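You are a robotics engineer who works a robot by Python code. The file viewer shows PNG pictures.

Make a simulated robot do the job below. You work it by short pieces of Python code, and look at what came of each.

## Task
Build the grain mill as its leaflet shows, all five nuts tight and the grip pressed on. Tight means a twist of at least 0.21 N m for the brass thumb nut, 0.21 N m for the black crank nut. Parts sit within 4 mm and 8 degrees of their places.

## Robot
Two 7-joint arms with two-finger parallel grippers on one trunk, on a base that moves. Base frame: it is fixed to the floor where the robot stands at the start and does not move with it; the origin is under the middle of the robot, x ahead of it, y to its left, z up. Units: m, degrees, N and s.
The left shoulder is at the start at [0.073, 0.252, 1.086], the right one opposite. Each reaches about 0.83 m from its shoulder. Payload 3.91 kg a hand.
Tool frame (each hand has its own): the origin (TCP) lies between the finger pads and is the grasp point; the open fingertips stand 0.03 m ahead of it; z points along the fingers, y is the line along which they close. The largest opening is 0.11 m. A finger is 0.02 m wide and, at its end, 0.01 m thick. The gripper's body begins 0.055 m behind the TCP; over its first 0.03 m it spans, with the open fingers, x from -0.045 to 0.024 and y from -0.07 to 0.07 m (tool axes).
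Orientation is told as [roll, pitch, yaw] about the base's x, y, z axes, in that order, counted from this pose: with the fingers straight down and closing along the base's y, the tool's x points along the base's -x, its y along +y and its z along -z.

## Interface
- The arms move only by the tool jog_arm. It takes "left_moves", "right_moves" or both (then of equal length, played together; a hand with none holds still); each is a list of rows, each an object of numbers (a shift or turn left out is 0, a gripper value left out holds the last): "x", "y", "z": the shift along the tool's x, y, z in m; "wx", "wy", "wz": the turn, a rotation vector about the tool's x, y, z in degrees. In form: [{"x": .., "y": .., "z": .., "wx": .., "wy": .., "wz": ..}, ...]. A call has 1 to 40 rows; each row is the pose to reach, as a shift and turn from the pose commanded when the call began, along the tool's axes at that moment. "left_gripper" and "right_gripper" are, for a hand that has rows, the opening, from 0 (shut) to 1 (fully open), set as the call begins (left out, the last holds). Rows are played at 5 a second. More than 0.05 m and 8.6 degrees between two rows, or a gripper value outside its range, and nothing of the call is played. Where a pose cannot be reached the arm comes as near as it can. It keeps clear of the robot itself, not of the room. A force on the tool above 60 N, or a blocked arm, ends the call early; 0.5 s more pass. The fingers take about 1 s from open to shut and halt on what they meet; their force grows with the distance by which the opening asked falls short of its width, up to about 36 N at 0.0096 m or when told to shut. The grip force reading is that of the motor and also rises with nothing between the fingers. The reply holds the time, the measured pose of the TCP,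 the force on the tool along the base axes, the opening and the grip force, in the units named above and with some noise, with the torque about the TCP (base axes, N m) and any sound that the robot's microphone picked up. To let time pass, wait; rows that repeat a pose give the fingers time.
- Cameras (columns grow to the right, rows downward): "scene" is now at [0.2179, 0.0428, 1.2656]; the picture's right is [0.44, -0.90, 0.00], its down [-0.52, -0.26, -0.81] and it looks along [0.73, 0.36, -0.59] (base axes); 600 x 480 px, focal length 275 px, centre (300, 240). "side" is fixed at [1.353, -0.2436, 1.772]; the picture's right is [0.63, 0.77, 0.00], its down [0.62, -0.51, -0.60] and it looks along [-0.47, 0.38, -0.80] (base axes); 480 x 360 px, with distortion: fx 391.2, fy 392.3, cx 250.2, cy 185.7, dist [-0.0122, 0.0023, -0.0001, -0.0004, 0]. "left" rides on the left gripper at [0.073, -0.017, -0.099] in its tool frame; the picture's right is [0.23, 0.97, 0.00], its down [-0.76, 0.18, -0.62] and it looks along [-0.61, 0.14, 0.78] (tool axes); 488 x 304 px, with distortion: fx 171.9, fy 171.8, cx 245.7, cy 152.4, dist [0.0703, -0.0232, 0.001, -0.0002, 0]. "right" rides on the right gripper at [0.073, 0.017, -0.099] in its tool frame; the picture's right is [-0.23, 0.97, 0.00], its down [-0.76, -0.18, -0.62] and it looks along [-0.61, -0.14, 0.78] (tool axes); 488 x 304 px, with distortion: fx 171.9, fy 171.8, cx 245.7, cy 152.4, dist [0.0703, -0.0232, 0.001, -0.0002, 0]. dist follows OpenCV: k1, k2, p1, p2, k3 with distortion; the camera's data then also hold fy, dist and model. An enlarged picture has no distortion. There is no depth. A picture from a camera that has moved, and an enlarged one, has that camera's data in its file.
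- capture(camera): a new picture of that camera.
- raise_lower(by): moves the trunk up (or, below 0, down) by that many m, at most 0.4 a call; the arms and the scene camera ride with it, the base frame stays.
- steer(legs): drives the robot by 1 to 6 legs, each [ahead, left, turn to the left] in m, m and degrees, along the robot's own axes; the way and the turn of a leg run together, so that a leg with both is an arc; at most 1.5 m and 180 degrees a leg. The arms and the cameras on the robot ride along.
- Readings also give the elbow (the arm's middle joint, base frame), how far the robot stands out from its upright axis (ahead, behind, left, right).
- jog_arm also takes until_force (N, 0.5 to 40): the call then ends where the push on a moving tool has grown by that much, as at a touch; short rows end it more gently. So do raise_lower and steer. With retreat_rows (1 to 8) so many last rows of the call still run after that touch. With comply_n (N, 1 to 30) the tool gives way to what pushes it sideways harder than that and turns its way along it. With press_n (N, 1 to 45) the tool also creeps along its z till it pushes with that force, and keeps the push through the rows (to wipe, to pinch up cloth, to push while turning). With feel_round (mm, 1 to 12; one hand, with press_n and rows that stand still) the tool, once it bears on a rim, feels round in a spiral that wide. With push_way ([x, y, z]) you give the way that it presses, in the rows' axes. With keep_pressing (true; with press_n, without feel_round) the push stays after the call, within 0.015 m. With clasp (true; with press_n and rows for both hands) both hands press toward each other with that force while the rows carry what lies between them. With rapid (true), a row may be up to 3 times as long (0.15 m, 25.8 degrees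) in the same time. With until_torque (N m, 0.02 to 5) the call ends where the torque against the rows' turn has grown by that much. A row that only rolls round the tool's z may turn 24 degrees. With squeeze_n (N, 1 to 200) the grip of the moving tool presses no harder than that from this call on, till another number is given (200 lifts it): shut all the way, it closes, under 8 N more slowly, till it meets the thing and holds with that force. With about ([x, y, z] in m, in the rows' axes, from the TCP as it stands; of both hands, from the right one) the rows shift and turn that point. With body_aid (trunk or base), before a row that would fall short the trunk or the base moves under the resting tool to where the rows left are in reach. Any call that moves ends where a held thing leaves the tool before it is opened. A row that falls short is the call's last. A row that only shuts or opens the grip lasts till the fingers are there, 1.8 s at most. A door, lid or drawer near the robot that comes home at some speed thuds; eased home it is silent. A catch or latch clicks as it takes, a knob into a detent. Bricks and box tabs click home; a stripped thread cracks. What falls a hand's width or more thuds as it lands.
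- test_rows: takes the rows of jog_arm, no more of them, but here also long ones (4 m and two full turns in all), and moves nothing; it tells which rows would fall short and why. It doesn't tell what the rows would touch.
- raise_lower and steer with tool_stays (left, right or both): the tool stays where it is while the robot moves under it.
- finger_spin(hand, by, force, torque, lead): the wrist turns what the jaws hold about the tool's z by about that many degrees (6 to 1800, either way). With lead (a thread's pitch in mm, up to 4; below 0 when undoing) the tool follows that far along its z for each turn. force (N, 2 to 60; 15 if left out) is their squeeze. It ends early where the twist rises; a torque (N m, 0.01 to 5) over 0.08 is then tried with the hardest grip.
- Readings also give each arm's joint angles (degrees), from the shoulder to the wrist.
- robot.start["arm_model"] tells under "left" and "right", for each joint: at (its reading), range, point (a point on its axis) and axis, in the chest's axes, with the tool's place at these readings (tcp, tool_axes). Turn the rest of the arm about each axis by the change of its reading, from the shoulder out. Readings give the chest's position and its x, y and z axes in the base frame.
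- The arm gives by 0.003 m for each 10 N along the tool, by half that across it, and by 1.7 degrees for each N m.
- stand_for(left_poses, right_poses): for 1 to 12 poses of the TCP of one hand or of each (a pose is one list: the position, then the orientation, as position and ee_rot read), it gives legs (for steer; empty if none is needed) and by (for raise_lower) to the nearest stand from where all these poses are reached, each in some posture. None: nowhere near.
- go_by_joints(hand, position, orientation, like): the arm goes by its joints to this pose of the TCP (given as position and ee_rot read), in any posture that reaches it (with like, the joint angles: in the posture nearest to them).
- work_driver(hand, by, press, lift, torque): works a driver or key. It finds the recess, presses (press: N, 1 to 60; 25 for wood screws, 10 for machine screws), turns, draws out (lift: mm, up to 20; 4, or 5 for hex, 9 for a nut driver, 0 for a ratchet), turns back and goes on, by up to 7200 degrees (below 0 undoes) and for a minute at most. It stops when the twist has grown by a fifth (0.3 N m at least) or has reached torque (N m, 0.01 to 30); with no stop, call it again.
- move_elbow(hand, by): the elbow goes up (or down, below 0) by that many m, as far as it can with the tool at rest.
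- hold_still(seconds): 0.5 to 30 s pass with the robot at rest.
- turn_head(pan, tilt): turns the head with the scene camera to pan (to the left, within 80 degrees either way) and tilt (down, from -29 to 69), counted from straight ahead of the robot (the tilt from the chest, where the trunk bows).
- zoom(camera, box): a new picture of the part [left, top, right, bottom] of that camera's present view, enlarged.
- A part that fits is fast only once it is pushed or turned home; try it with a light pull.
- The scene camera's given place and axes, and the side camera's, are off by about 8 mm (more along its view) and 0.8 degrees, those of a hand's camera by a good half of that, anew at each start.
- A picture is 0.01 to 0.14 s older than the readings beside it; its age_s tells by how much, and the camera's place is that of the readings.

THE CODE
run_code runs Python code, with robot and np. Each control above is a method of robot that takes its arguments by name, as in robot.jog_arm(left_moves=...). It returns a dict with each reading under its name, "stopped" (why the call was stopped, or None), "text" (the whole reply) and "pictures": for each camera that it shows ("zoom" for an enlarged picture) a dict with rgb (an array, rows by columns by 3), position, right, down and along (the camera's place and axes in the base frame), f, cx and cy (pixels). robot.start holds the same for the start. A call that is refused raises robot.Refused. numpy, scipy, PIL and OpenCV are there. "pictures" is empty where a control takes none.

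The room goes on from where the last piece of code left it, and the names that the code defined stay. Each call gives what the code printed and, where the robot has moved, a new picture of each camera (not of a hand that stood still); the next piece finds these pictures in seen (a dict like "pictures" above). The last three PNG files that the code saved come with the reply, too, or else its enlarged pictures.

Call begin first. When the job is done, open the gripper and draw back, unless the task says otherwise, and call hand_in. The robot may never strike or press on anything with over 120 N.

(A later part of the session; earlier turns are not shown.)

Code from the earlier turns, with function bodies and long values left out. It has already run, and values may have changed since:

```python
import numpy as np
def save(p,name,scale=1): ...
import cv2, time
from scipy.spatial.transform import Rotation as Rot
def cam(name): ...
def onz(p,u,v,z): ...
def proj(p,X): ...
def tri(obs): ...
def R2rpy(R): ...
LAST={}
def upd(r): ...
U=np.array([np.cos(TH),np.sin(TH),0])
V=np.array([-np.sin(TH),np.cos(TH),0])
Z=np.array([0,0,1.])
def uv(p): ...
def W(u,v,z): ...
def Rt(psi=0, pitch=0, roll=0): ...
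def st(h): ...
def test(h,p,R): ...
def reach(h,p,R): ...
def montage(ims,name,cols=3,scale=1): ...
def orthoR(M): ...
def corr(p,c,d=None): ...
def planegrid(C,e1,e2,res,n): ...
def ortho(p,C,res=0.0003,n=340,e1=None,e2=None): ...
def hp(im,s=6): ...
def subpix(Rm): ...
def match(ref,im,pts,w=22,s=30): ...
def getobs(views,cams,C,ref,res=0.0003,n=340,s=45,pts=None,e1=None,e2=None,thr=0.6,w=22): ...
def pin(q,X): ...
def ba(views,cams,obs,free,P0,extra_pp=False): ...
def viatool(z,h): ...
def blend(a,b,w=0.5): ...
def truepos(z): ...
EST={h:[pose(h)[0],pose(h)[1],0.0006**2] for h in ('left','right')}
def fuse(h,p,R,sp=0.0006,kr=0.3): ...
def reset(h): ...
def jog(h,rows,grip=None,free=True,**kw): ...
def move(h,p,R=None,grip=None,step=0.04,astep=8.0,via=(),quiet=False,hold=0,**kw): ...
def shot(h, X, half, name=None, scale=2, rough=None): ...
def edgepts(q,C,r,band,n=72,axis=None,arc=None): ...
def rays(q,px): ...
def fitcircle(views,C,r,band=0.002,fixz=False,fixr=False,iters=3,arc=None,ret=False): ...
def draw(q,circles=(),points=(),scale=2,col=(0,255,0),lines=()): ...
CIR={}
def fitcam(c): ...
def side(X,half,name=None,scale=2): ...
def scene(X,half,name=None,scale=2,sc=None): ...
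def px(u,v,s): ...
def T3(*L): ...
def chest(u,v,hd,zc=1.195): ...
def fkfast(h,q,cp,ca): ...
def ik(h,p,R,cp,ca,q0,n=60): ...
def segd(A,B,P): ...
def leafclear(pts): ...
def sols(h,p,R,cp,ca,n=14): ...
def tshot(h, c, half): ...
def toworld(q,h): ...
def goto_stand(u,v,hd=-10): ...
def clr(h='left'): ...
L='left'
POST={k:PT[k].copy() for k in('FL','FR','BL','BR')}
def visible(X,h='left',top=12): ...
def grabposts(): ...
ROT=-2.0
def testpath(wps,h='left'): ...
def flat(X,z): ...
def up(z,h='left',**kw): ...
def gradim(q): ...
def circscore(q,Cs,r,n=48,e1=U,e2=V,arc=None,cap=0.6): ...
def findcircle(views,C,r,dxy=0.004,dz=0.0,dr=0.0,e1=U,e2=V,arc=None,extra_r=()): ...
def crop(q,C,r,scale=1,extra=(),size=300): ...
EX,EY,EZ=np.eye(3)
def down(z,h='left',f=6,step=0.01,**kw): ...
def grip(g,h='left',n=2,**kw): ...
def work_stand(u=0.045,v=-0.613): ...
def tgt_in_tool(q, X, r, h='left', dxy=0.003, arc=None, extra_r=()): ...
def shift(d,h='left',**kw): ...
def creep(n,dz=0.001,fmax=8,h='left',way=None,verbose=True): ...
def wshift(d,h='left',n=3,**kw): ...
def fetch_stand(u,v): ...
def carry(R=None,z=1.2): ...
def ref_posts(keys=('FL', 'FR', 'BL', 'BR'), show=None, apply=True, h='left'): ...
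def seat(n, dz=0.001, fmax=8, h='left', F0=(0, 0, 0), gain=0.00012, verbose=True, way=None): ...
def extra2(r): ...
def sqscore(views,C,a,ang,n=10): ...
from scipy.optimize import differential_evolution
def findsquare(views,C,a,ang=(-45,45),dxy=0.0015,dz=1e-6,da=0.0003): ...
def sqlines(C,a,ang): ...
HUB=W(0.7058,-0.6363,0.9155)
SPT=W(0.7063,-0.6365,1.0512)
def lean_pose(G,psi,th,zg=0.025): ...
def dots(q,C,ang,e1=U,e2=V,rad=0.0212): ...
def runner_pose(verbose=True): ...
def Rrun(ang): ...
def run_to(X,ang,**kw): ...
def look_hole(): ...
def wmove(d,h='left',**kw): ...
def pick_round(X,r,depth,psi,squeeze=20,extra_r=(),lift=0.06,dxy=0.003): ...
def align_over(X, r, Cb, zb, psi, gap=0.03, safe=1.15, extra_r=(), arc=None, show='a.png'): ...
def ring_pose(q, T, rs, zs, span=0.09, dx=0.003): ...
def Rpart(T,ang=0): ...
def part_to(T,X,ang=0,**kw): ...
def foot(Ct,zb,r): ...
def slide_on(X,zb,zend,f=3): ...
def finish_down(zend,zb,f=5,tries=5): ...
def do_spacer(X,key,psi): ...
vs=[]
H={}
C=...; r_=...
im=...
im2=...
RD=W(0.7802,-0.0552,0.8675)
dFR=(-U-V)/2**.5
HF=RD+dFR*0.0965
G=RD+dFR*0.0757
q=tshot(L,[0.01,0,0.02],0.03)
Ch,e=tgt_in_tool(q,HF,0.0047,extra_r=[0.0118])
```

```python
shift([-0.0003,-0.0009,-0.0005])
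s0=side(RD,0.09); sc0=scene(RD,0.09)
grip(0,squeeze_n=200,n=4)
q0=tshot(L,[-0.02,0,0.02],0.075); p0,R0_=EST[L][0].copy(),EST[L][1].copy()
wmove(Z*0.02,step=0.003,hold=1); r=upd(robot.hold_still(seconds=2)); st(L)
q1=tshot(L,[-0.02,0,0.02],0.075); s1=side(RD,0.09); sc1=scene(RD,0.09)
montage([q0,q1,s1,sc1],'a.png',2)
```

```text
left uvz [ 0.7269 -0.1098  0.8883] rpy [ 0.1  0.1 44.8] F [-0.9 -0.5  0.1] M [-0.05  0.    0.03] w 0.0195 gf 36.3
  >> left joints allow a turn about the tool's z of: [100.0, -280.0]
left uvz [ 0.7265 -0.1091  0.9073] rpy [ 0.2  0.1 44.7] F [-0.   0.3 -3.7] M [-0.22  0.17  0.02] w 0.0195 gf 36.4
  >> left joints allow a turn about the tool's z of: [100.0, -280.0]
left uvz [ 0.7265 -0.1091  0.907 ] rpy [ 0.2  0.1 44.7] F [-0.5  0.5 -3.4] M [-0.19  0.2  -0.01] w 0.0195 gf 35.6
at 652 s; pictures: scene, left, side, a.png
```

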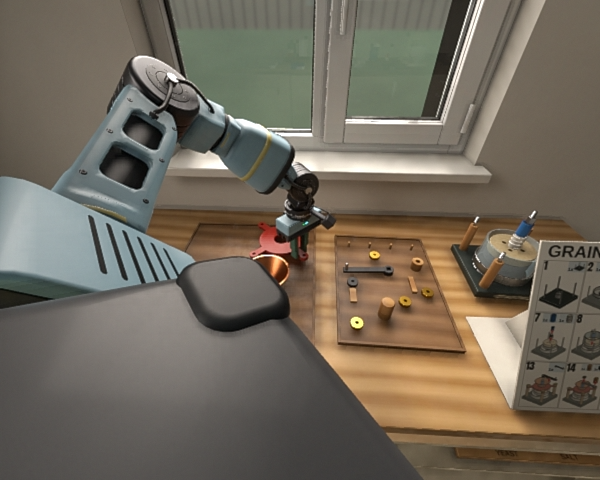

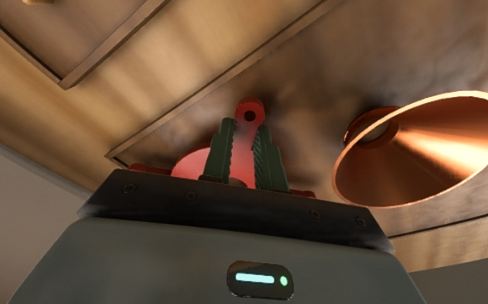

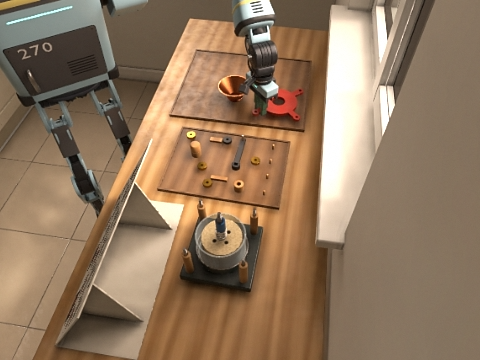

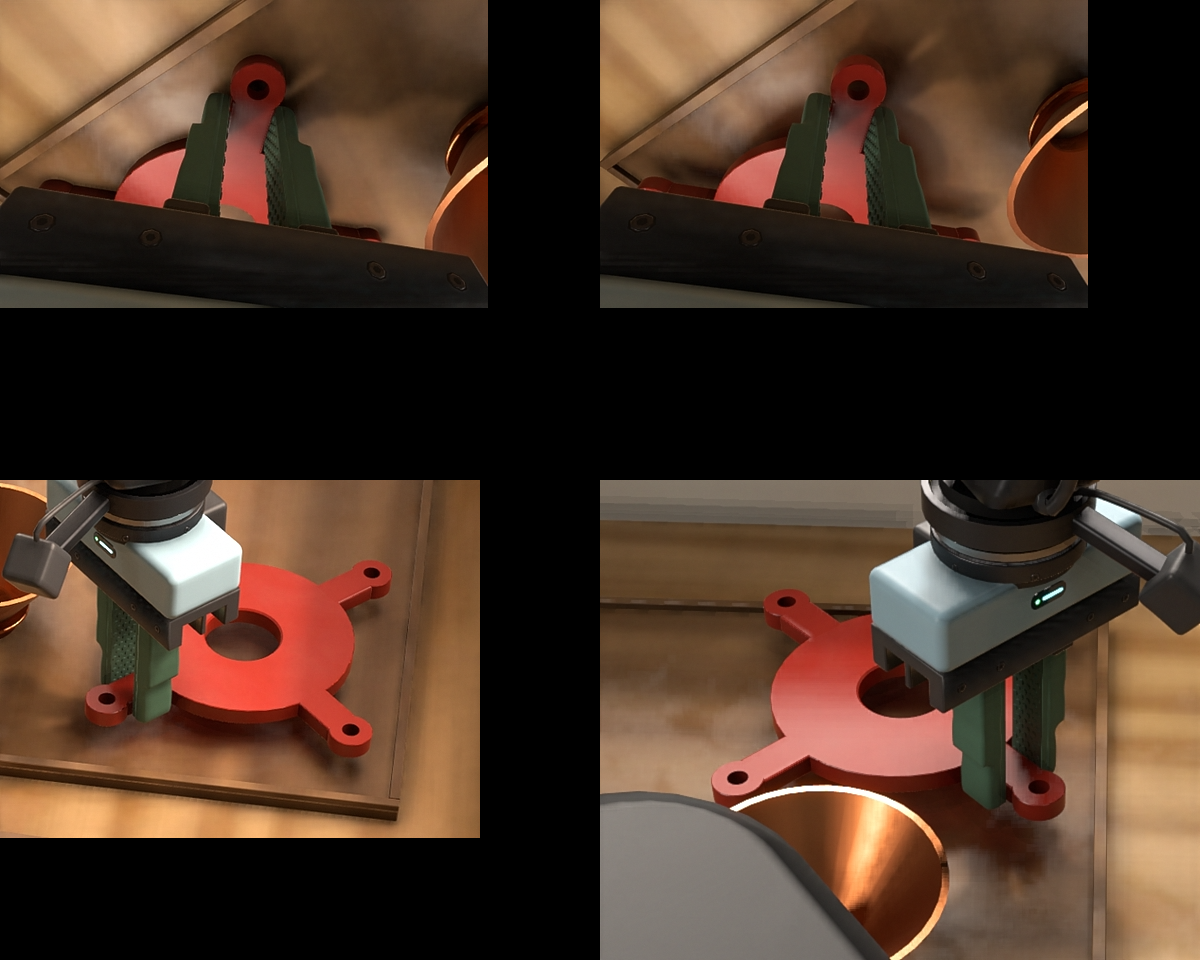

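```python
def holes(views,Xs,dxy=0.003,dz=0.004):
    out={}
    for k,X in Xs.items():
        C,r_,e=findcircle(views,X,0.0047,dxy=dxy,dz=dz,extra_r=[0.0118]); out[k]=C; print(' ',k,uv(C),e)
    return out
N={k:RD+0.0965*(a_*U+b_*V)/2**.5 for k,(a_,b_) in {'FR':(-1,-1),'BL':(1,1)}.items()}
H0=holes([s0,sc0],N,dz=0.002)
H1=holes([s1,sc1],{k:X+Z*0.017 for k,X in N.items()})
for i in range(2):
    wmove(Z*0.03,step=0.02,quiet=True); wmove(-Z*0.03,step=0.02,quiet=True)
r=upd(robot.hold_still(seconds=10))
s2=side(RD,0.09); sc2=scene(RD,0.09)
H2=holes([s2,sc2],{k:X+Z*0.017 for k,X in N.items()})
q2=tshot(L,[-0.02,0,0.02],0.075); montage([q1,q2],'a.png',2)
```

```text
FR [ 0.7128 -0.1241  0.8679] 0.82
  BL [0.8482 0.0119 0.8683] 0.79
  FR [ 0.7129 -0.1246  0.8881] 0.8
  BL [0.8493 0.0105 0.8852] 0.79
  FR [ 0.7132 -0.1238  0.8889] 0.78
  BL [0.849  0.0105 0.8797] 0.76
at 665 s; pictures: scene, side, a.png
```

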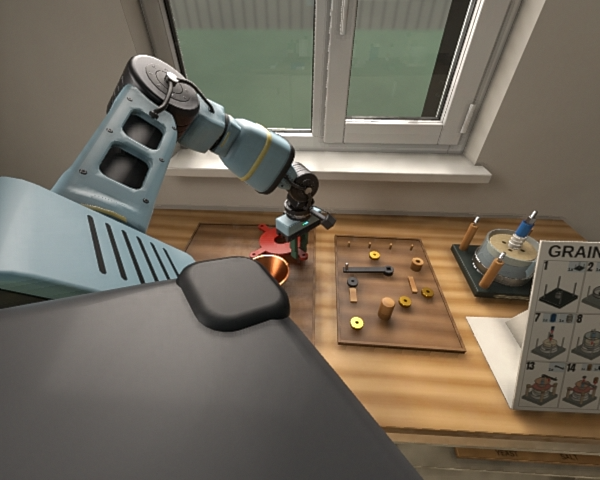

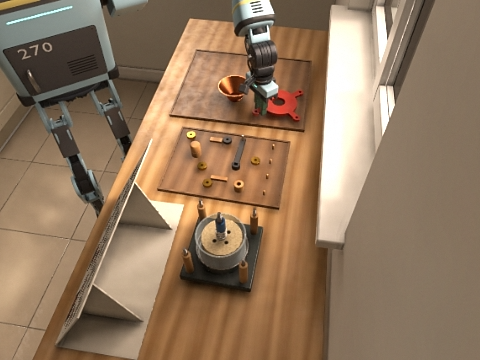

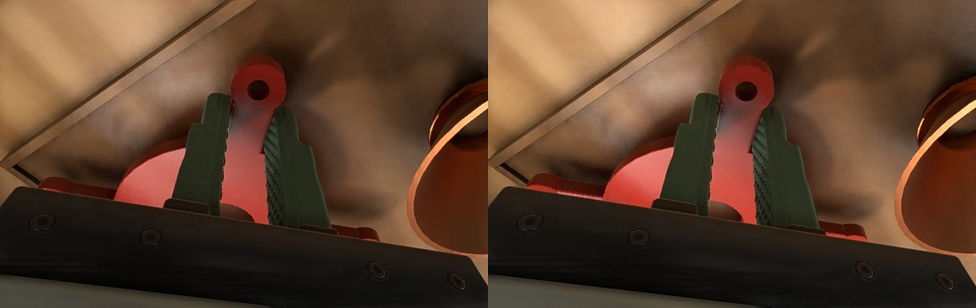

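```python
r=upd(robot.hold_still(seconds=10))
s2=side(RD,0.09); sc2=scene(RD,0.09)
H3=holes([s2,sc2],H2); st(L)
wmove(Z*0.03,step=0.005,quiet=True); wmove(-Z*0.03,step=0.005,quiet=True,hold=1)
s2=side(RD,0.09); sc2=scene(RD,0.09)
H4=holes([s2,sc2],H3); st(L)
save(s2,'a.png',0.5)
```

```text
FR [ 0.7132 -0.1238  0.8889] 0.78
  BL [0.8497 0.011  0.8786] 0.78
left uvz [ 0.7273 -0.1082  0.9069] rpy [ 0.1  0.  44.8] F [ 0.1  0.  -3.4] M [-0.2   0.22  0.02] w 0.0195 gf 35.9
  FR [ 0.7135 -0.1246  0.8892] 0.78
  BL [0.8498 0.01   0.879 ] 0.78
left uvz [ 0.7277 -0.1093  0.9078] rpy [ 0.1 -0.1 44.8] F [ 0.3 -0.1 -5. ] M [-0.2   0.18 -0.01] w 0.0195 gf 35.9
at 679 s; pictures: scene, side, a.png
```

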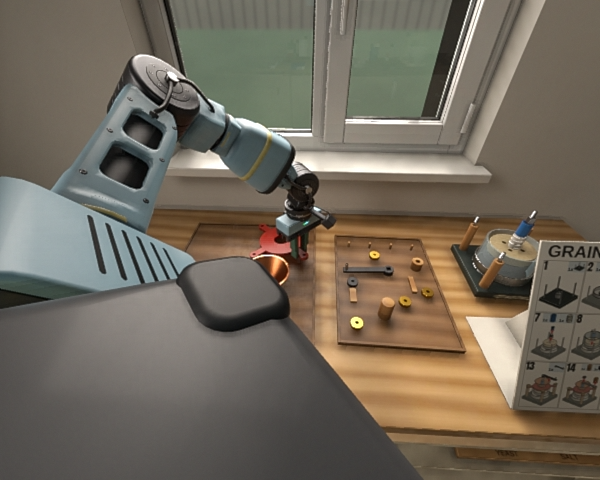

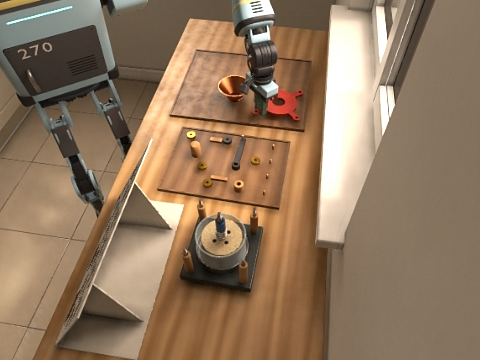

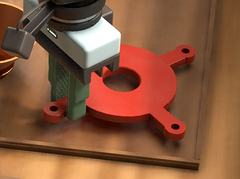

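```python
wmove(-Z*0.0195,step=0.002,until_force=10); 
grip(0.3); up(1.0,step=0.02); up(1.15)
move(L,W(0.70,-0.11,1.16),Rt(45),quiet=True)
goto_stand(0.045,-0.50)
GF=flat(HUB,0.99)+(POST['FR']-flat(HUB,0.985))/0.0967*0.0757
print(testpath([(flat(G,1.1),Rt(45)),(flat(G,0.888),Rt(45)),(flat(G,1.11),Rt(45)),(flat(GF,1.11),Rt(43)),(flat(GF,0.985),Rt(43))]))
```

```text
left uvz [ 0.7269 -0.11    0.8901] rpy [ 0.1 -1.1 44.7] F [ 0.2 -0.6 -0.4] M [ 0.2  -0.21 -0.04] w 0.0196 gf 35.9
  >> left joints allow a turn about the tool's z of: [100.0, -280.0]
left uvz [ 0.7282 -0.109   0.8896] rpy [ 0.4 -0.1 44.7] F [ 0.6  0.  -0.2] M [0.03 0.   0.03] w 0.0338 gf 0.0
  >> left joints allow a turn about the tool's z of: [100.0, -280.0]
steer None (array([ 0.0468, -0.5047]), -9.0)
every row is in reach
at 690 s; pictures: scene, right, left, side
```

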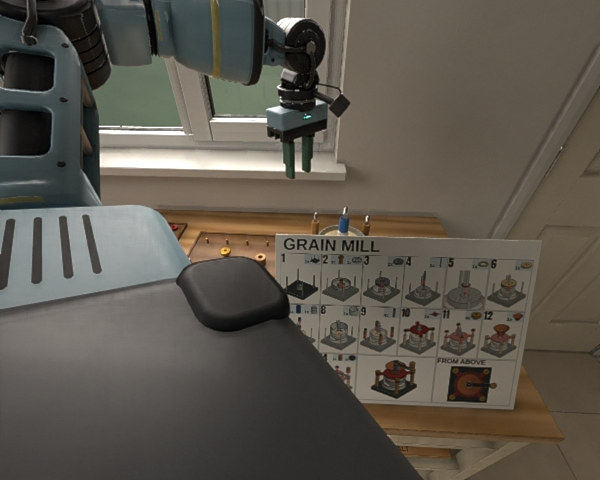

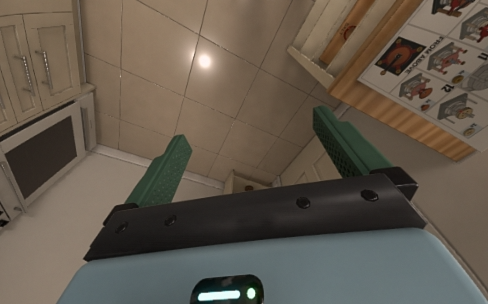

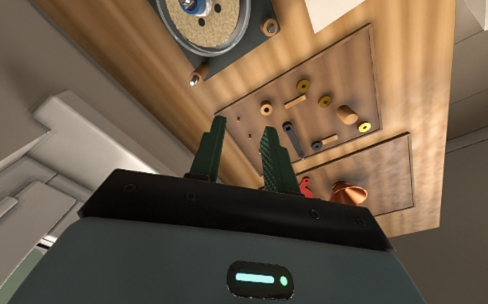

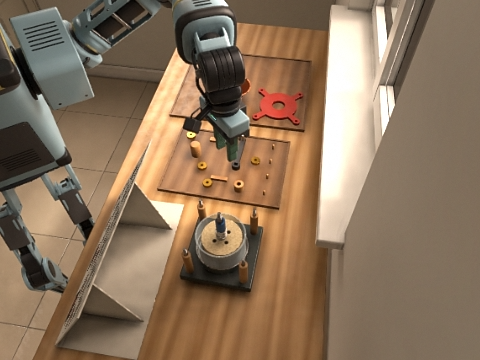

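```python
def smove(p,R=None,n=None,h='left',quiet=True,**kw):
    # eased straight move
    p0,Ra,_=EST[h]; R=Ra if R is None else R; rv=Rot.from_matrix(Ra.T@R).as_rotvec(); d=Ra.T@(np.array(p)-p0)
    n=n or int(np.clip(8+np.linalg.norm(d)*90+np.linalg.norm(rv)*20,6,39))
    s=(1-np.cos(np.pi*np.arange(1,n+1)/n))/2
    rows=[dict(zip(['x','y','z','wx','wy','wz'],[float(x) for x in np.r_[d*t,np.degrees(rv)*t]])) for t in s]
    r=jog(h,rows+[rows[-1]],**kw)
    if not quiet: st(h); extra2(r)
    return r
sp=side(flat(HUB,0.985),0.11); SREF={}
for k in POST:
    C,r_,e=findcircle([sp],POST[k],0.00305,dxy=0.003); SREF[k]=C; print(k,uv(C-POST[k])*1000,e)
smove(flat(GF,1.12),Rt(43)); clr()
smove(flat(GF,1.025)); clr()
montage([sp,side(flat(HUB,0.985),0.11),scene(flat(HUB,1.0),0.11)],'a.png',3)
```

```text
FL [-0.3 -1.2  0. ] 0.79
FR [-0.3 -1.1  0. ] 0.46
BL [-0.6 -2.1  0. ] 0.58
BR [ 0.  -0.7  0. ] 0.74
  q [-25. 138.  37.  87. -56.  76. -60.] elbow [ 0.556 -0.4    1.37 ] upper 0.234 fore 0.236 chest z 1.2081
  q [-34. 138.  34.  90. -60.  64. -58.] elbow [ 0.571 -0.415  1.337] upper 0.211 fore 0.165 chest z 1.2081
at 698 s; pictures: scene, left, side, a.png
```

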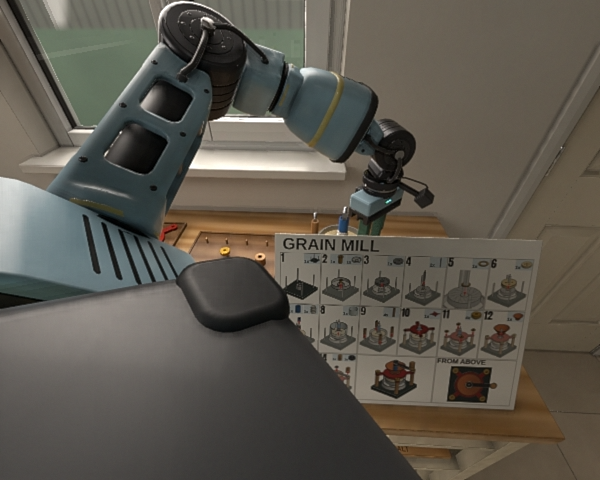

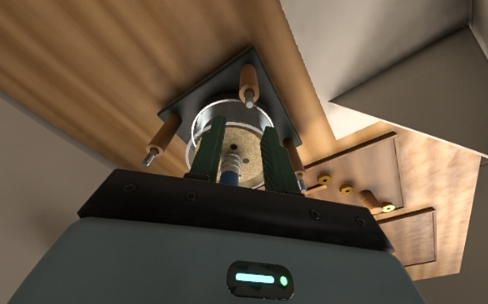

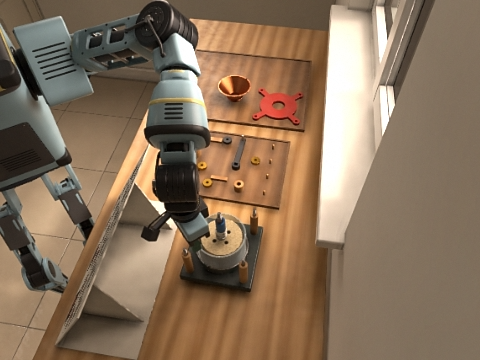

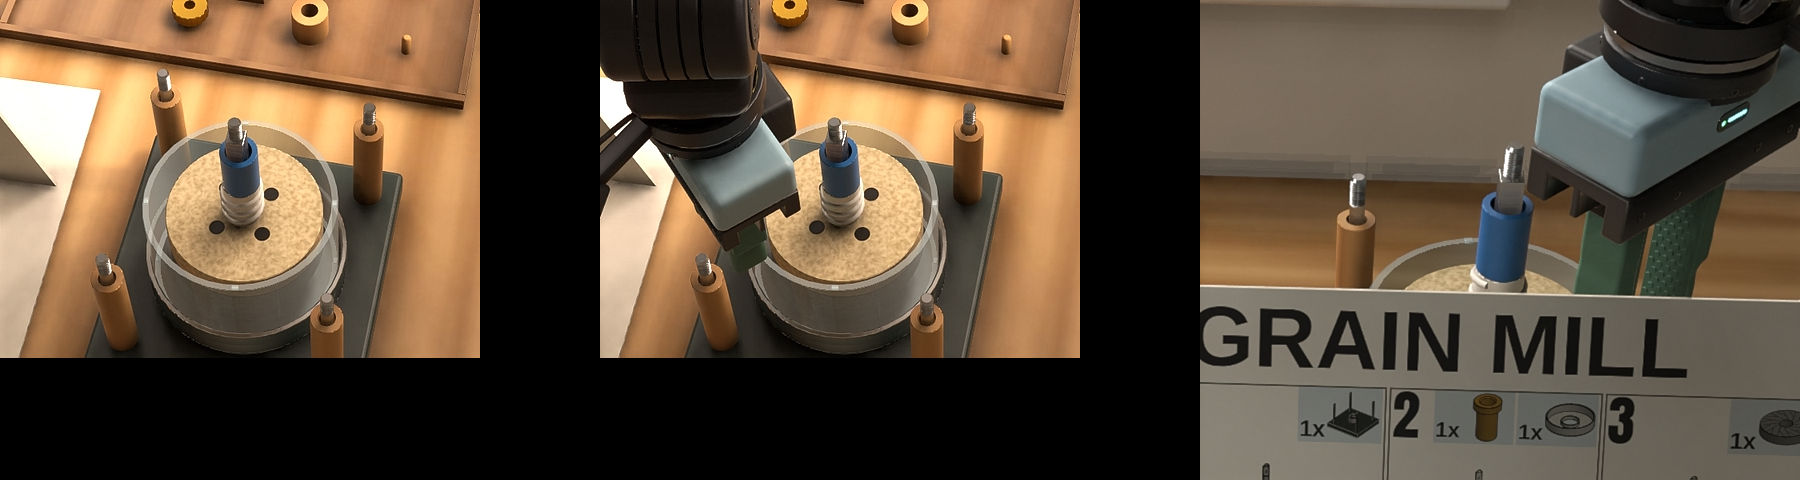

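```python
smove(flat(GF,1.12)); smove(flat(G,1.1),Rt(45)); clr()
s=side(RD,0.09); Hn=holes([s],{k:RD+0.0965*(a_*U+b_*V)/2**.5 for k,(a_,b_) in {'FR':(-1,-1),'FL':(-1,1),'BL':(1,1),'BR':(1,-1)}.items()},dz=0)
move(L,flat(G,0.91),Rt(45),step=0.025,hold=2,quiet=True,grip=0.27)
q=tshot(L,[0.01,0,0.04],0.03); Ch,e=tgt_in_tool(q,HF,0.0047,extra_r=[0.0118]); print(Ch*1000,e)
assert e>0.4
shift([Ch[0]-0.0212,Ch[1],0])
down(0.884,f=3,step=0.003); clr()
q=tshot(L,[0.01,0,0.02],0.03); Ch,e=tgt_in_tool(q,HF,0.0047,extra_r=[0.0118]); print(Ch*1000,e)
save(q,'a.png',1)
```

```text
q [ -51.   65.  100.   77. -106.  115. -126.] elbow [ 0.445 -0.094  1.171] upper 0.294 fore 0.414 chest z 1.2117
  FR [ 0.7133 -0.1235  0.8675] 0.84
  FL [0.7144 0.0129 0.8675] 0.79
  BL [0.8503 0.0117 0.8675] 0.8
  BR [ 0.8494 -0.1246  0.8675] 0.83
[21.9022 -0.7641 42.2851] 0.75
STOPPED: stopped in row 9 (left hand): the force on the tool changed by as much as was asked; the commanded pose now lies on the row's line, as far along as the tool got
left uvz [ 0.7275 -0.1087  0.8898] rpy [-0.  -0.1 45. ] F [-0.6 -0.5  0.5] M [0.01 0.01 0.01] w 0.0298 gf 0.1
  >> left joints allow a turn about the tool's z of: [40.0, -320.0] | stopped in row 9 (left hand): the force on the tool changed by as much as was asked; the commanded pose now lies on the row's line, as far along as the tool got
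  q [ -42.   59.   62.   74. -104.   84. -126.] elbow [ 0.423 -0.092  1.12 ] upper 0.293 fore 0.405 chest z 1.2117
[20.1601  0.1697 22.2648] 0.66
at 715 s; pictures: scene, left, side, a.png
```

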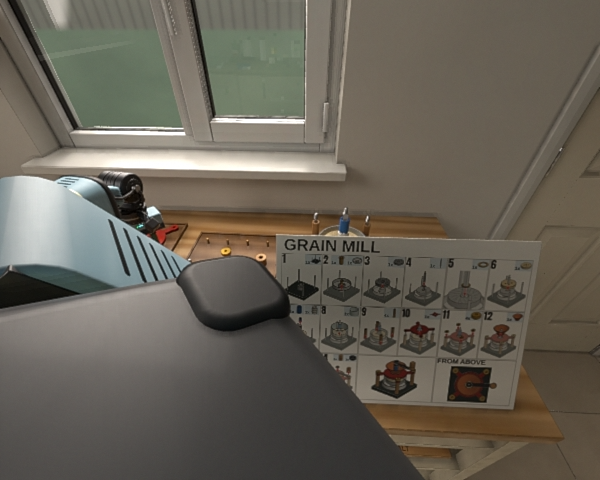

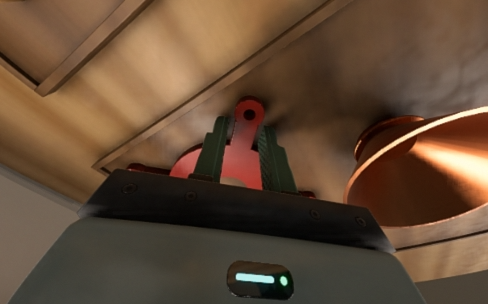

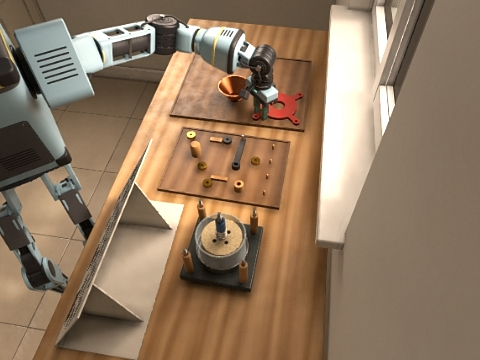

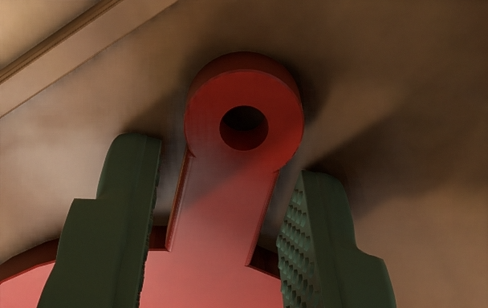

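```python
wmove(Z*0.03,step=0.01,quiet=True)
r=upd(robot.move_elbow(hand='left',by=0.15)); print(r['stopped']); extra2(r); reset(L); clr()
print(testpath([(flat(G,0.888),Rt(45)),(flat(G,1.11),Rt(45)),(flat(GF,1.11),Rt(43)),(flat(GF,0.985),Rt(43))]))
q=tshot(L,[0.01,0,0.04],0.03); Ch,e=tgt_in_tool(q,HF+U*0.001,0.0047,extra_r=[0.0118]); print(Ch*1000,e)
```

```text
None
  q [ -65.   62.   71.   76.  -90.   76. -125.] elbow [ 0.43  -0.084  1.181] upper 0.293 fore 0.411 chest z 1.211
every row is in reach
[20.9791  0.4971 50.7635] 0.73
at 718 s; pictures: scene, left, side, 938_zoom.png
```

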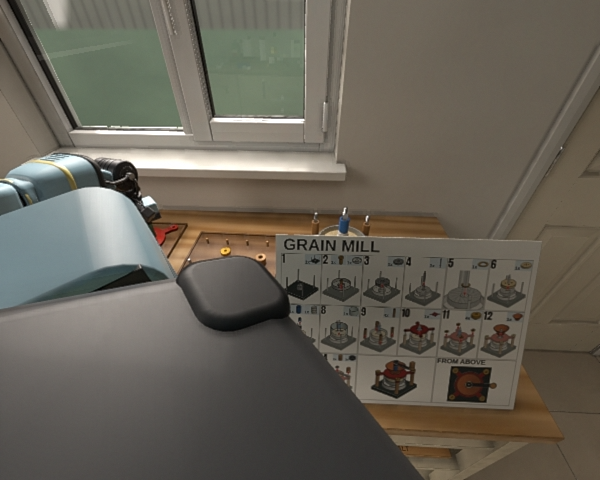

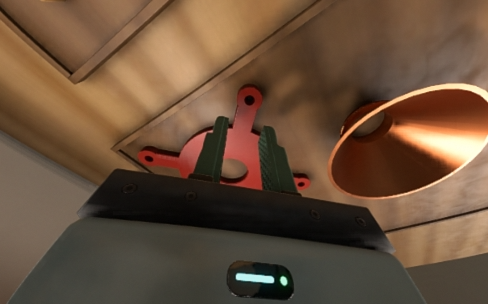

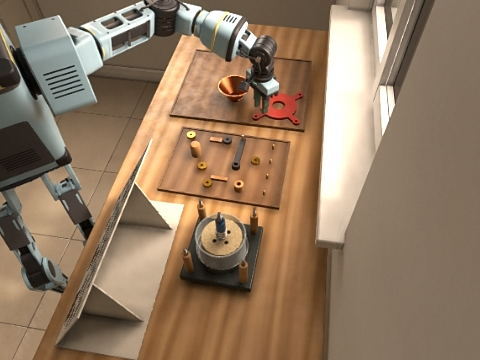

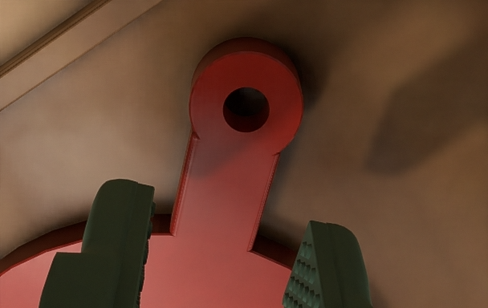

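```python
smove(flat(G,1.08),Rt(45))
cp,ca=np.array(LAST['chest position']),LAST['chest axes']
qd,pts=ik(L,flat(G,1.08),Rt(45),cp,ca,[55,120,-70,80,-60,70,-130]); print(np.round(qd),uv(pts[3]))
def by_joints(p,R,like,h='left'):
    r=upd(robot.go_by_joints(hand=h,position=[float(x) for x in p],orientation=[float(x) for x in R2rpy(R)],like=[float(x) for x in like]))
    upd(robot.hold_still(seconds=0.5)); reset(h); print(r['stopped']); extra2(r); st(h); return r
by_joints(flat(G,1.08),Rt(45),qd); clr()
print(testpath([(flat(G,0.888),Rt(45)),(flat(G,1.11),Rt(45)),(flat(GF,1.11),Rt(43)),(flat(GF,0.985),Rt(43))]))
```

```text
[  57.  126.  -72.   78.  -57.   73. -132.] [ 0.4277 -0.1167  1.3465]
None
left uvz [ 0.7255 -0.109   1.0802] rpy [-0.1 -0.1 45.2] F [-0.6 -0.4  0.3] M [-0.    0.01 -0.01] w 0.0298 gf 0.0
  q [ -43.   64.   94.   78. -110.  115. -127.] elbow [ 0.444 -0.097  1.147] upper 0.291 fore 0.408 chest z 1.2094
every row is in reach
at 729 s; pictures: scene, left, side
```

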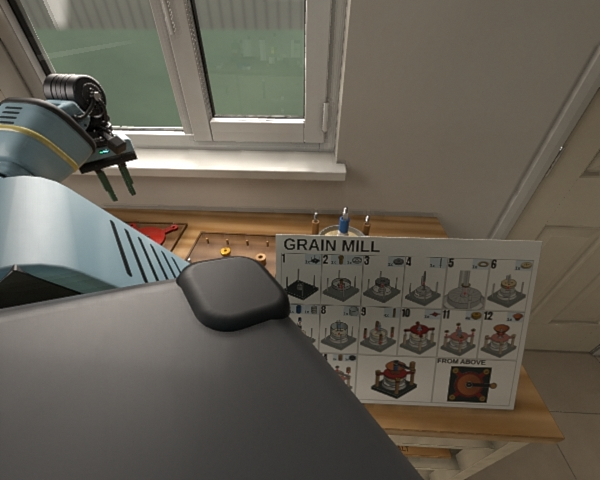

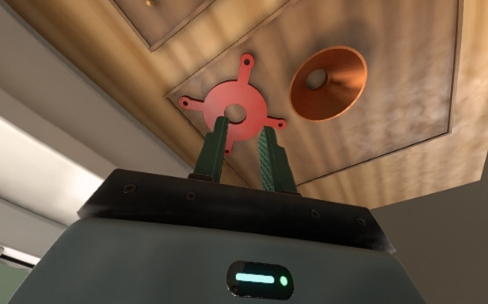

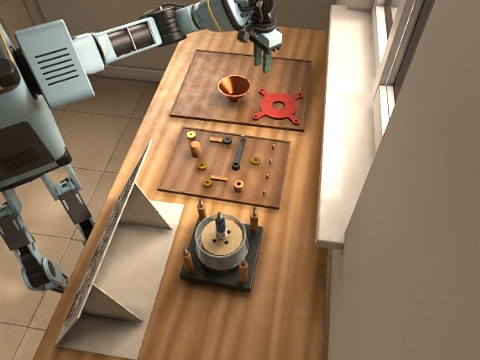

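```python
for t in (0.3,0.55,0.8,1.0):
    smove(flat(G+(GF-G)*t,1.11),Rt(45-2*t)); clr()
    t_,T_x,pts,_=fkfast(L,LAST['left_joint angles'],np.array(LAST['chest position']),LAST['chest axes'])
    if leafclear(pts)<0.14: break
```

```text
q [-44.  72.  88. 100. -94. 116. -94.] elbow [ 0.478 -0.119  1.172] upper 0.289 fore 0.329 chest z 1.2137
  q [-44.  87.  80. 106. -86. 108. -71.] elbow [ 0.535 -0.175  1.207] upper 0.271 fore 0.25 chest z 1.2137
  q [-45. 108.  75. 102. -81.  98. -57.] elbow [ 0.583 -0.277  1.253] upper 0.231 fore 0.207 chest z 1.21
  q [-47. 128.  72.  88. -76.  91. -53.] elbow [ 0.591 -0.385  1.285] upper 0.192 fore 0.199 chest z 1.2095
at 747 s; pictures: scene, left, side
```

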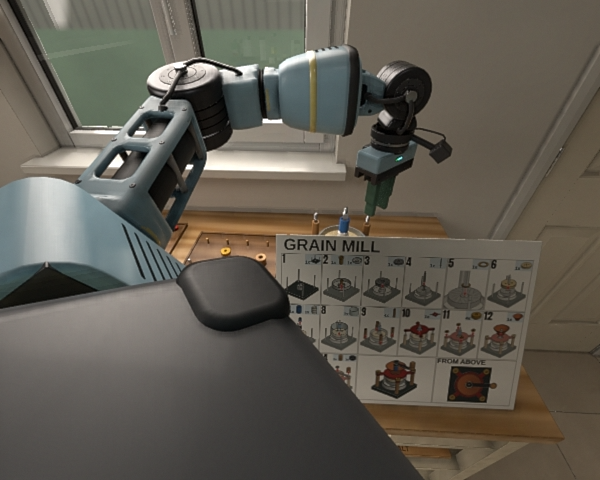

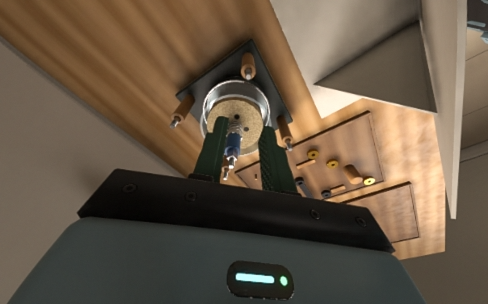

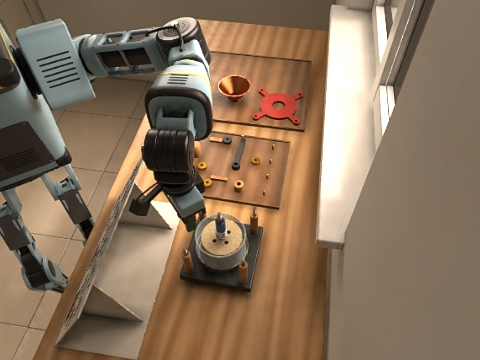

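```python
sdf=corr(cam('side'),'side'); scf=corr(cam('scene'),'scene')
X,e=tri([(sdf,316,240),(scf,346,166)]); print('sill corner',uv(X),e)
G=G+W(0.001,-0.0003,0); HF=HF+W(0.001,-0.0003,0)
smove(flat(G,1.08),Rt(45)); clr()
smove(flat(G,0.91))
q=tshot(L,[0.01,0,0.04],0.03); Ch,e=tgt_in_tool(q,HF,0.0047,extra_r=[0.0118]); print(Ch*1000,e)
assert e>0.4
shift([Ch[0]-0.0214,Ch[1],0])
down(0.884,f=3,step=0.002); clr()
r=creep(3,dz=0.0005,fmax=2)
q=tshot(L,[0.01,0,0.02],0.03); Ch,r_,e=findcircle([q],[0.021,0,0.0205],0.0047,e1=EX,e2=EY,extra_r=[0.0118]); print(Ch*1000,e)
save(q,'a.png',1)
```

```text
sill corner [ 0.9252 -0.6603  1.0465] [0.0076, 0.0076]
  q [ -46.   64.   94.   78. -108.  113. -126.] elbow [ 0.439 -0.094  1.156] upper 0.296 fore 0.412 chest z 1.2138
[19.7824  0.3023 42.6206] 0.75
STOPPED: stopped in row 14 (left hand): the force on the tool changed by as much as was asked; the commanded pose now lies on the row's line, as far along as the tool got
left uvz [ 0.7282 -0.1088  0.8869] rpy [-0.1  0.3 45. ] F [-0.3 -0.   0.2] M [ 0.   -0.01  0.  ] w 0.0298 gf 0.2
  >> left joints allow a turn about the tool's z of: [40.0, -320.0] | stopped in row 14 (left hand): the force on the tool changed by as much as was asked; the commanded pose now lies on the row's line, as far along as the tool got
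  q [ -38.   58.   61.   74. -107.   86. -127.] elbow [ 0.42  -0.095  1.109] upper 0.296 fore 0.404 chest z 1.2138
  cmd z 0.8864 meas [ 0.7283 -0.1088  0.8868] F [0.1 1.3 2.7] M [ 0.05  0.07 -0.03] 0.0298
[21.6  0.  20.5] 0.7
at 765 s; pictures: scene, left, side, a.png
```

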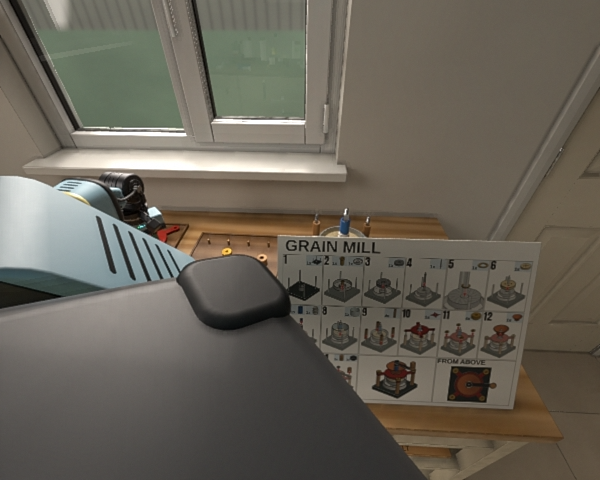

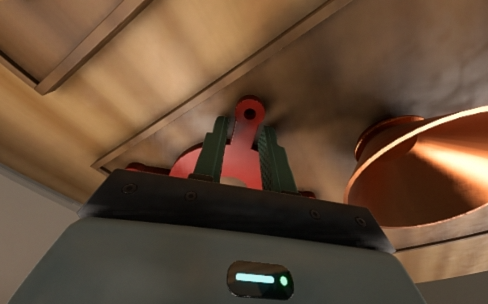

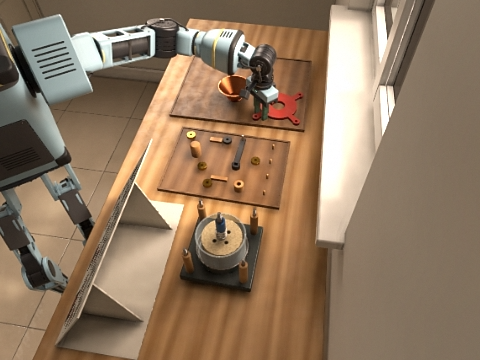

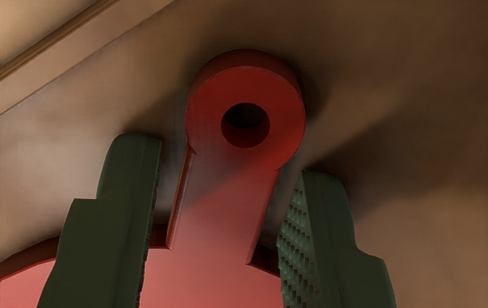

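```python
wshift(Z*0.0007,free=False,n=2)
grip(0,squeeze_n=200,n=4)
def cover_nom():
    p,R=EST[L][:2]; return {k:p+R@np.array(c) for k,c in {'FR':[0.0214,0,0.0205],'BR':[0.0214-0.0965,-0.0965,0.0205],'BL':[0.0214-0.193,0,0.0205],'FL':[0.0214-0.0965,0.0965,0.0205]}.items()}
def cover_sag(views,sag0=0.01,span=0.03):
    # pitch of the cover about the pads, and yaw, from the far holes
    p,R=EST[L][:2]; piv=np.array([0,0,0.025]); CT={k:R.T@(X-p) for k,X in cover_nom().items()}
    def mk(x):
        Rr=Rot.from_rotvec([0,x[0],x[1]]).as_matrix(); return {k:p+R@(piv+Rr@(c-piv))+W(x[2],x[3],0) for k,c in CT.items()},R@Rr
    def f(x):
        Hh,Rr=mk(x); Cc=(Hh['FR']+Hh['BL'])/2; s=0
        for q in views:
            for X,r in [(Hh[k],r) for k in Hh for r in(0.0047,0.0118)]+[(Cc,0.0225),(Cc,0.0638)]: s+=circscore(q,X[None],r,n=24,e1=Rr[:,0],e2=Rr[:,1])[0]
        return -s/10/len(views)
    s=differential_evolution(f,[(sag0-span,sag0+span),(-0.012,0.012),(-0.0025,0.0025),(-0.0025,0.0025)],seed=0,popsize=10,maxiter=30,polish=False,tol=0.003)
    print('sag deg',round(np.degrees(s.x[0]),2),'yaw',round(np.degrees(s.x[1]),2),'shift',np.round(s.x[2:]*1000,1),round(-s.fun,2)); return mk(s.x)[0],s.x
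smove(flat(EST[L][0],0.96),n=24); st(L)
s=side(cover_nom()['FR']+W(0.068,0.068,0),0.1); Hh,x=cover_sag([s],0.02)
smove(W(0.68,-0.42,0.99),n=39); st(L); clr()
s=side(cover_nom()['FR']+W(0.068,0.068,0),0.1); Hh,x=cover_sag([s],x[0]+0.01)
save({'rgb':draw(s,[(X,0.0047) for X in Hh.values()],scale=1)},'a.png')
```

```text
left uvz [ 0.7283 -0.1089  0.8871] rpy [-0.1  0.3 45. ] F [ 0.5 -0.2 -0.4] M [-0.01 -0.03 -0.06] w 0.0196 gf 35.3
  >> left joints allow a turn about the tool's z of: [40.0, -320.0]
left uvz [ 0.7292 -0.109   0.9602] rpy [ 0.   0.4 45.1] F [ 0.3 -0.1 -3.5] M [-0.22  0.19  0.01] w 0.0196 gf 36.0
sag deg 0.73 yaw -0.17 shift [-0.7  0.3] 0.64
left uvz [ 0.6799 -0.4194  0.9895] rpy [ 0.   0.4 45.1] F [ 0.6 -0.8 -4.4] M [-0.24  0.21  0.01] w 0.0196 gf 36.2
  q [-36.  81.  54. 110. -95.  91. -71.] elbow [ 0.516 -0.156  1.176] upper 0.278 fore 0.19 chest z 1.2138
sag deg 0.7 yaw -0.05 shift [-1.5 -1.2] 0.65
at 780 s; pictures: scene, left, side, a.png
```

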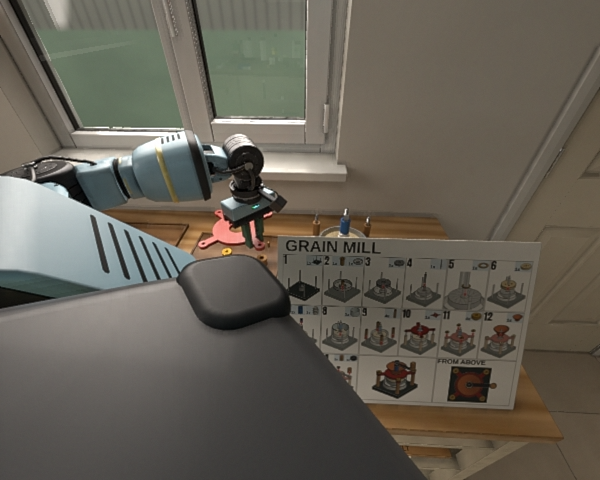

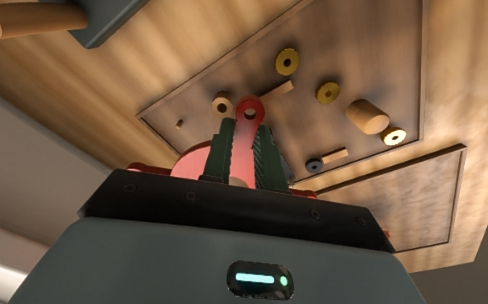

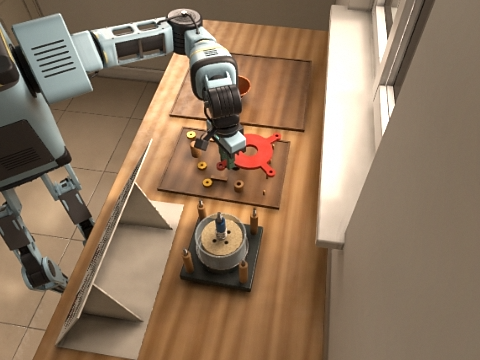

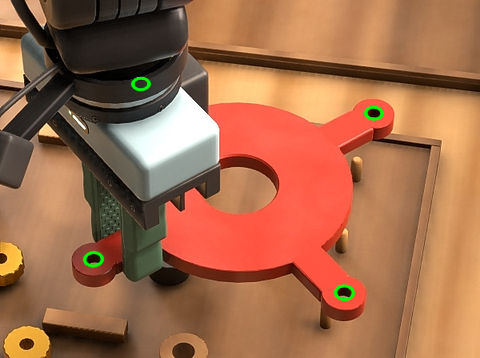

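```python
Rc=Rt(45+ROT,-0.7)
def over_FR(zbot): return flat(POST['FR'],zbot+0.0095)-Rc@np.array([0.0214,0,0.0205])
smove(W(0.675,-0.43,1.11),n=24)
smove(over_FR(1.08),Rc,n=39); clr()
s=side(flat(HUB,1.08),0.1); Hh,x=cover_sag([s],x[0]+0.005,span=0.02)
print({k:np.round(uv(Hh[k]-POST[k])*1000,1) for k in Hh})
assert x[0]<0.04
smove(over_FR(0.994),n=24); st(L); clr()
s=side(flat(HUB,1.0),0.1); sc_=scene(flat(HUB,1.02),0.09)
q=tshot(L,[0.0,0,0.03],0.05)
montage([s,sc_,q],'a.png',3)
```

```text
q [-40. 129.  61.  88. -72.  87. -53.] elbow [ 0.585 -0.386  1.308] upper 0.204 fore 0.211 chest z 1.2097
sag deg 2.13 yaw 0.61 shift [-0.1 -2.5] 0.55
{'FR': array([ -1.1,  -2.1, 104.9]), 'BR': array([ -1.5,  -3.5, 102.5]), 'BL': array([ -0.1,  -3.9, 100.1]), 'FL': array([  0.3,  -2.5, 102.6])}
left uvz [ 0.6513 -0.6876  1.0237] rpy [ 0.2 -0.7 43.2] F [-0.8 -1.3 -3.9] M [-0.22  0.23 -0.01] w 0.0196 gf 36.0
  q [-49. 128.  59.  90. -77.  78. -52.] elbow [ 0.594 -0.391  1.276] upper 0.185 fore 0.163 chest z 1.2114
at 798 s; pictures: scene, left, side, a.png
```

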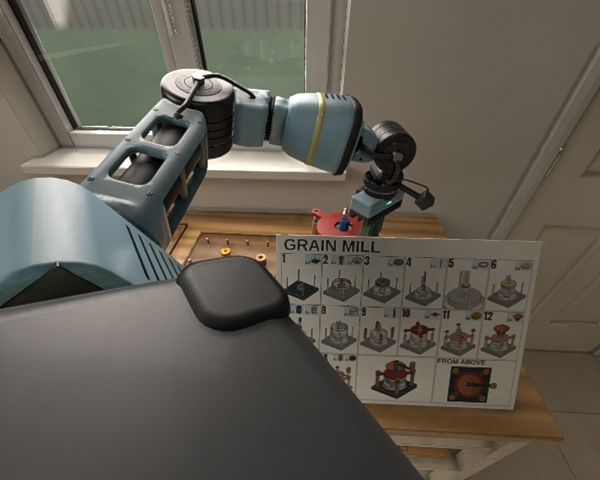

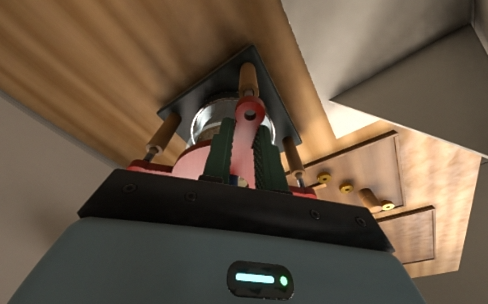

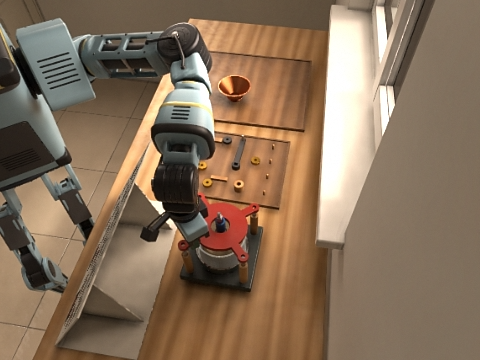

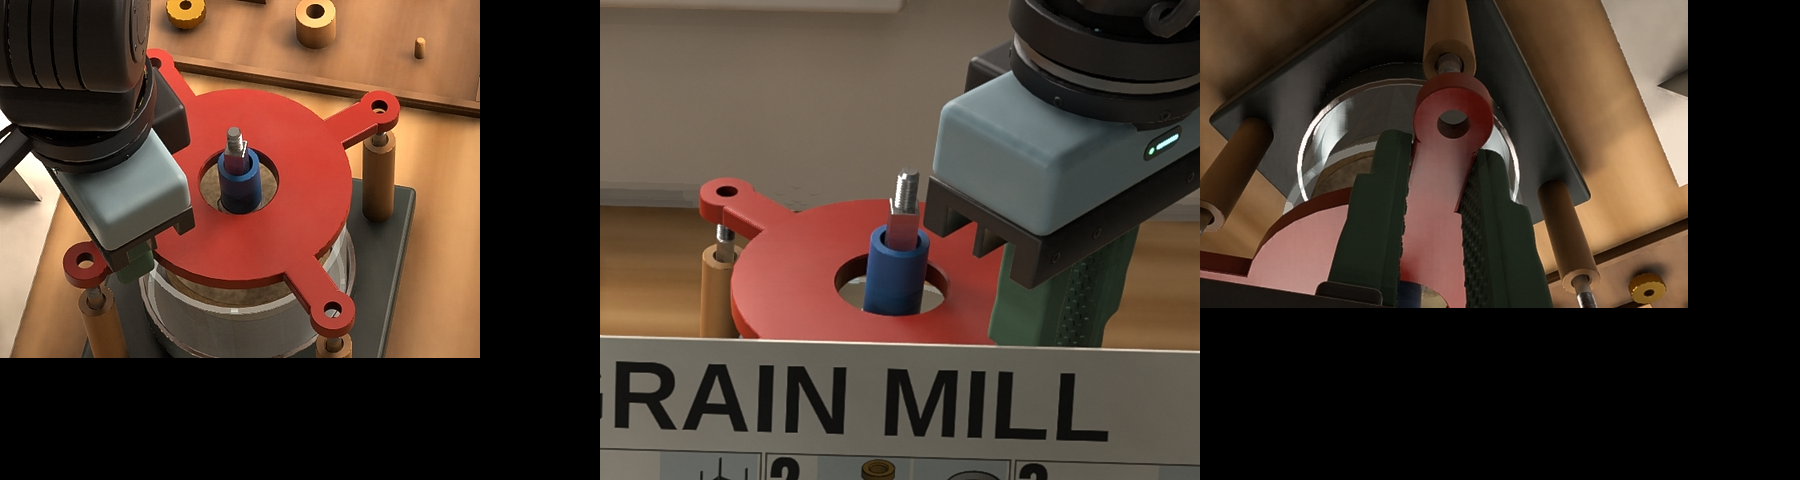

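```python
def sidec(X,half):
    q=side(X,half); q['position']=q['position']+W(0.0003,0.0012,0); return q
def cover_check():
    sc=cam('scene'); cn=cover_nom(); ims=[]; out={}
    cb=scene(POST['BL']+Z*0.008,0.03,sc=sc); cs=scene(SPT,0.03,sc=sc)
    Cs,r_,e=findcircle([cs,sidec(SPT,0.03)],SPT,0.00305,dxy=0.003,dz=0.002); print('spindle',uv(Cs-SPT)*1000,e)
    for k in ('FR','BR','BL'):
        v=[sidec(cn[k],0.03)]
        if k=='BL': v.append(cb)
        if k=='FR': v.append(toworld(tshot(L,[0.0214,0,0.03],0.02),L))
        C,r_,e=findcircle(v,cn[k]-Z*{'FR':0,'BR':0.002,'BL':0.004}[k] if k!='BR' else cn[k]+Z*(out['FR'][2]-cn['FR'][2]-0.0015),0.0047,dxy=0.004,dz=0 if k=='BR' else 0.004,extra_r=[0.0118]); out[k]=C
        print(k,np.round(uv(C-POST[k])*1000,1),e)
        for q in v: 
            im=draw(q,[(C,0.0047)],lines=[(POST[k]-Z*0.03,flat(POST[k],C[2]))],scale=1.5); u_,v_=(proj(q,C-Z*0.01)[0]*1.5).astype(int)
            im=cv2.copyMakeBorder(im,150,150,150,150,cv2.BORDER_CONSTANT); ims.append(im[v_:v_+300,u_+30:u_+270])
    montage(ims,'a.png',5); return out
Hc=cover_check()
```

```text
spindle [-0.6  1.1 -2. ] 0.62
FR [ 0.2  0.3 19.3] 0.73
BR [ 0.2 -1.7 18.8] 0.75
BL [-0.8 -3.5 13.3] 0.5
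at 798 s; pictures: a.png
```

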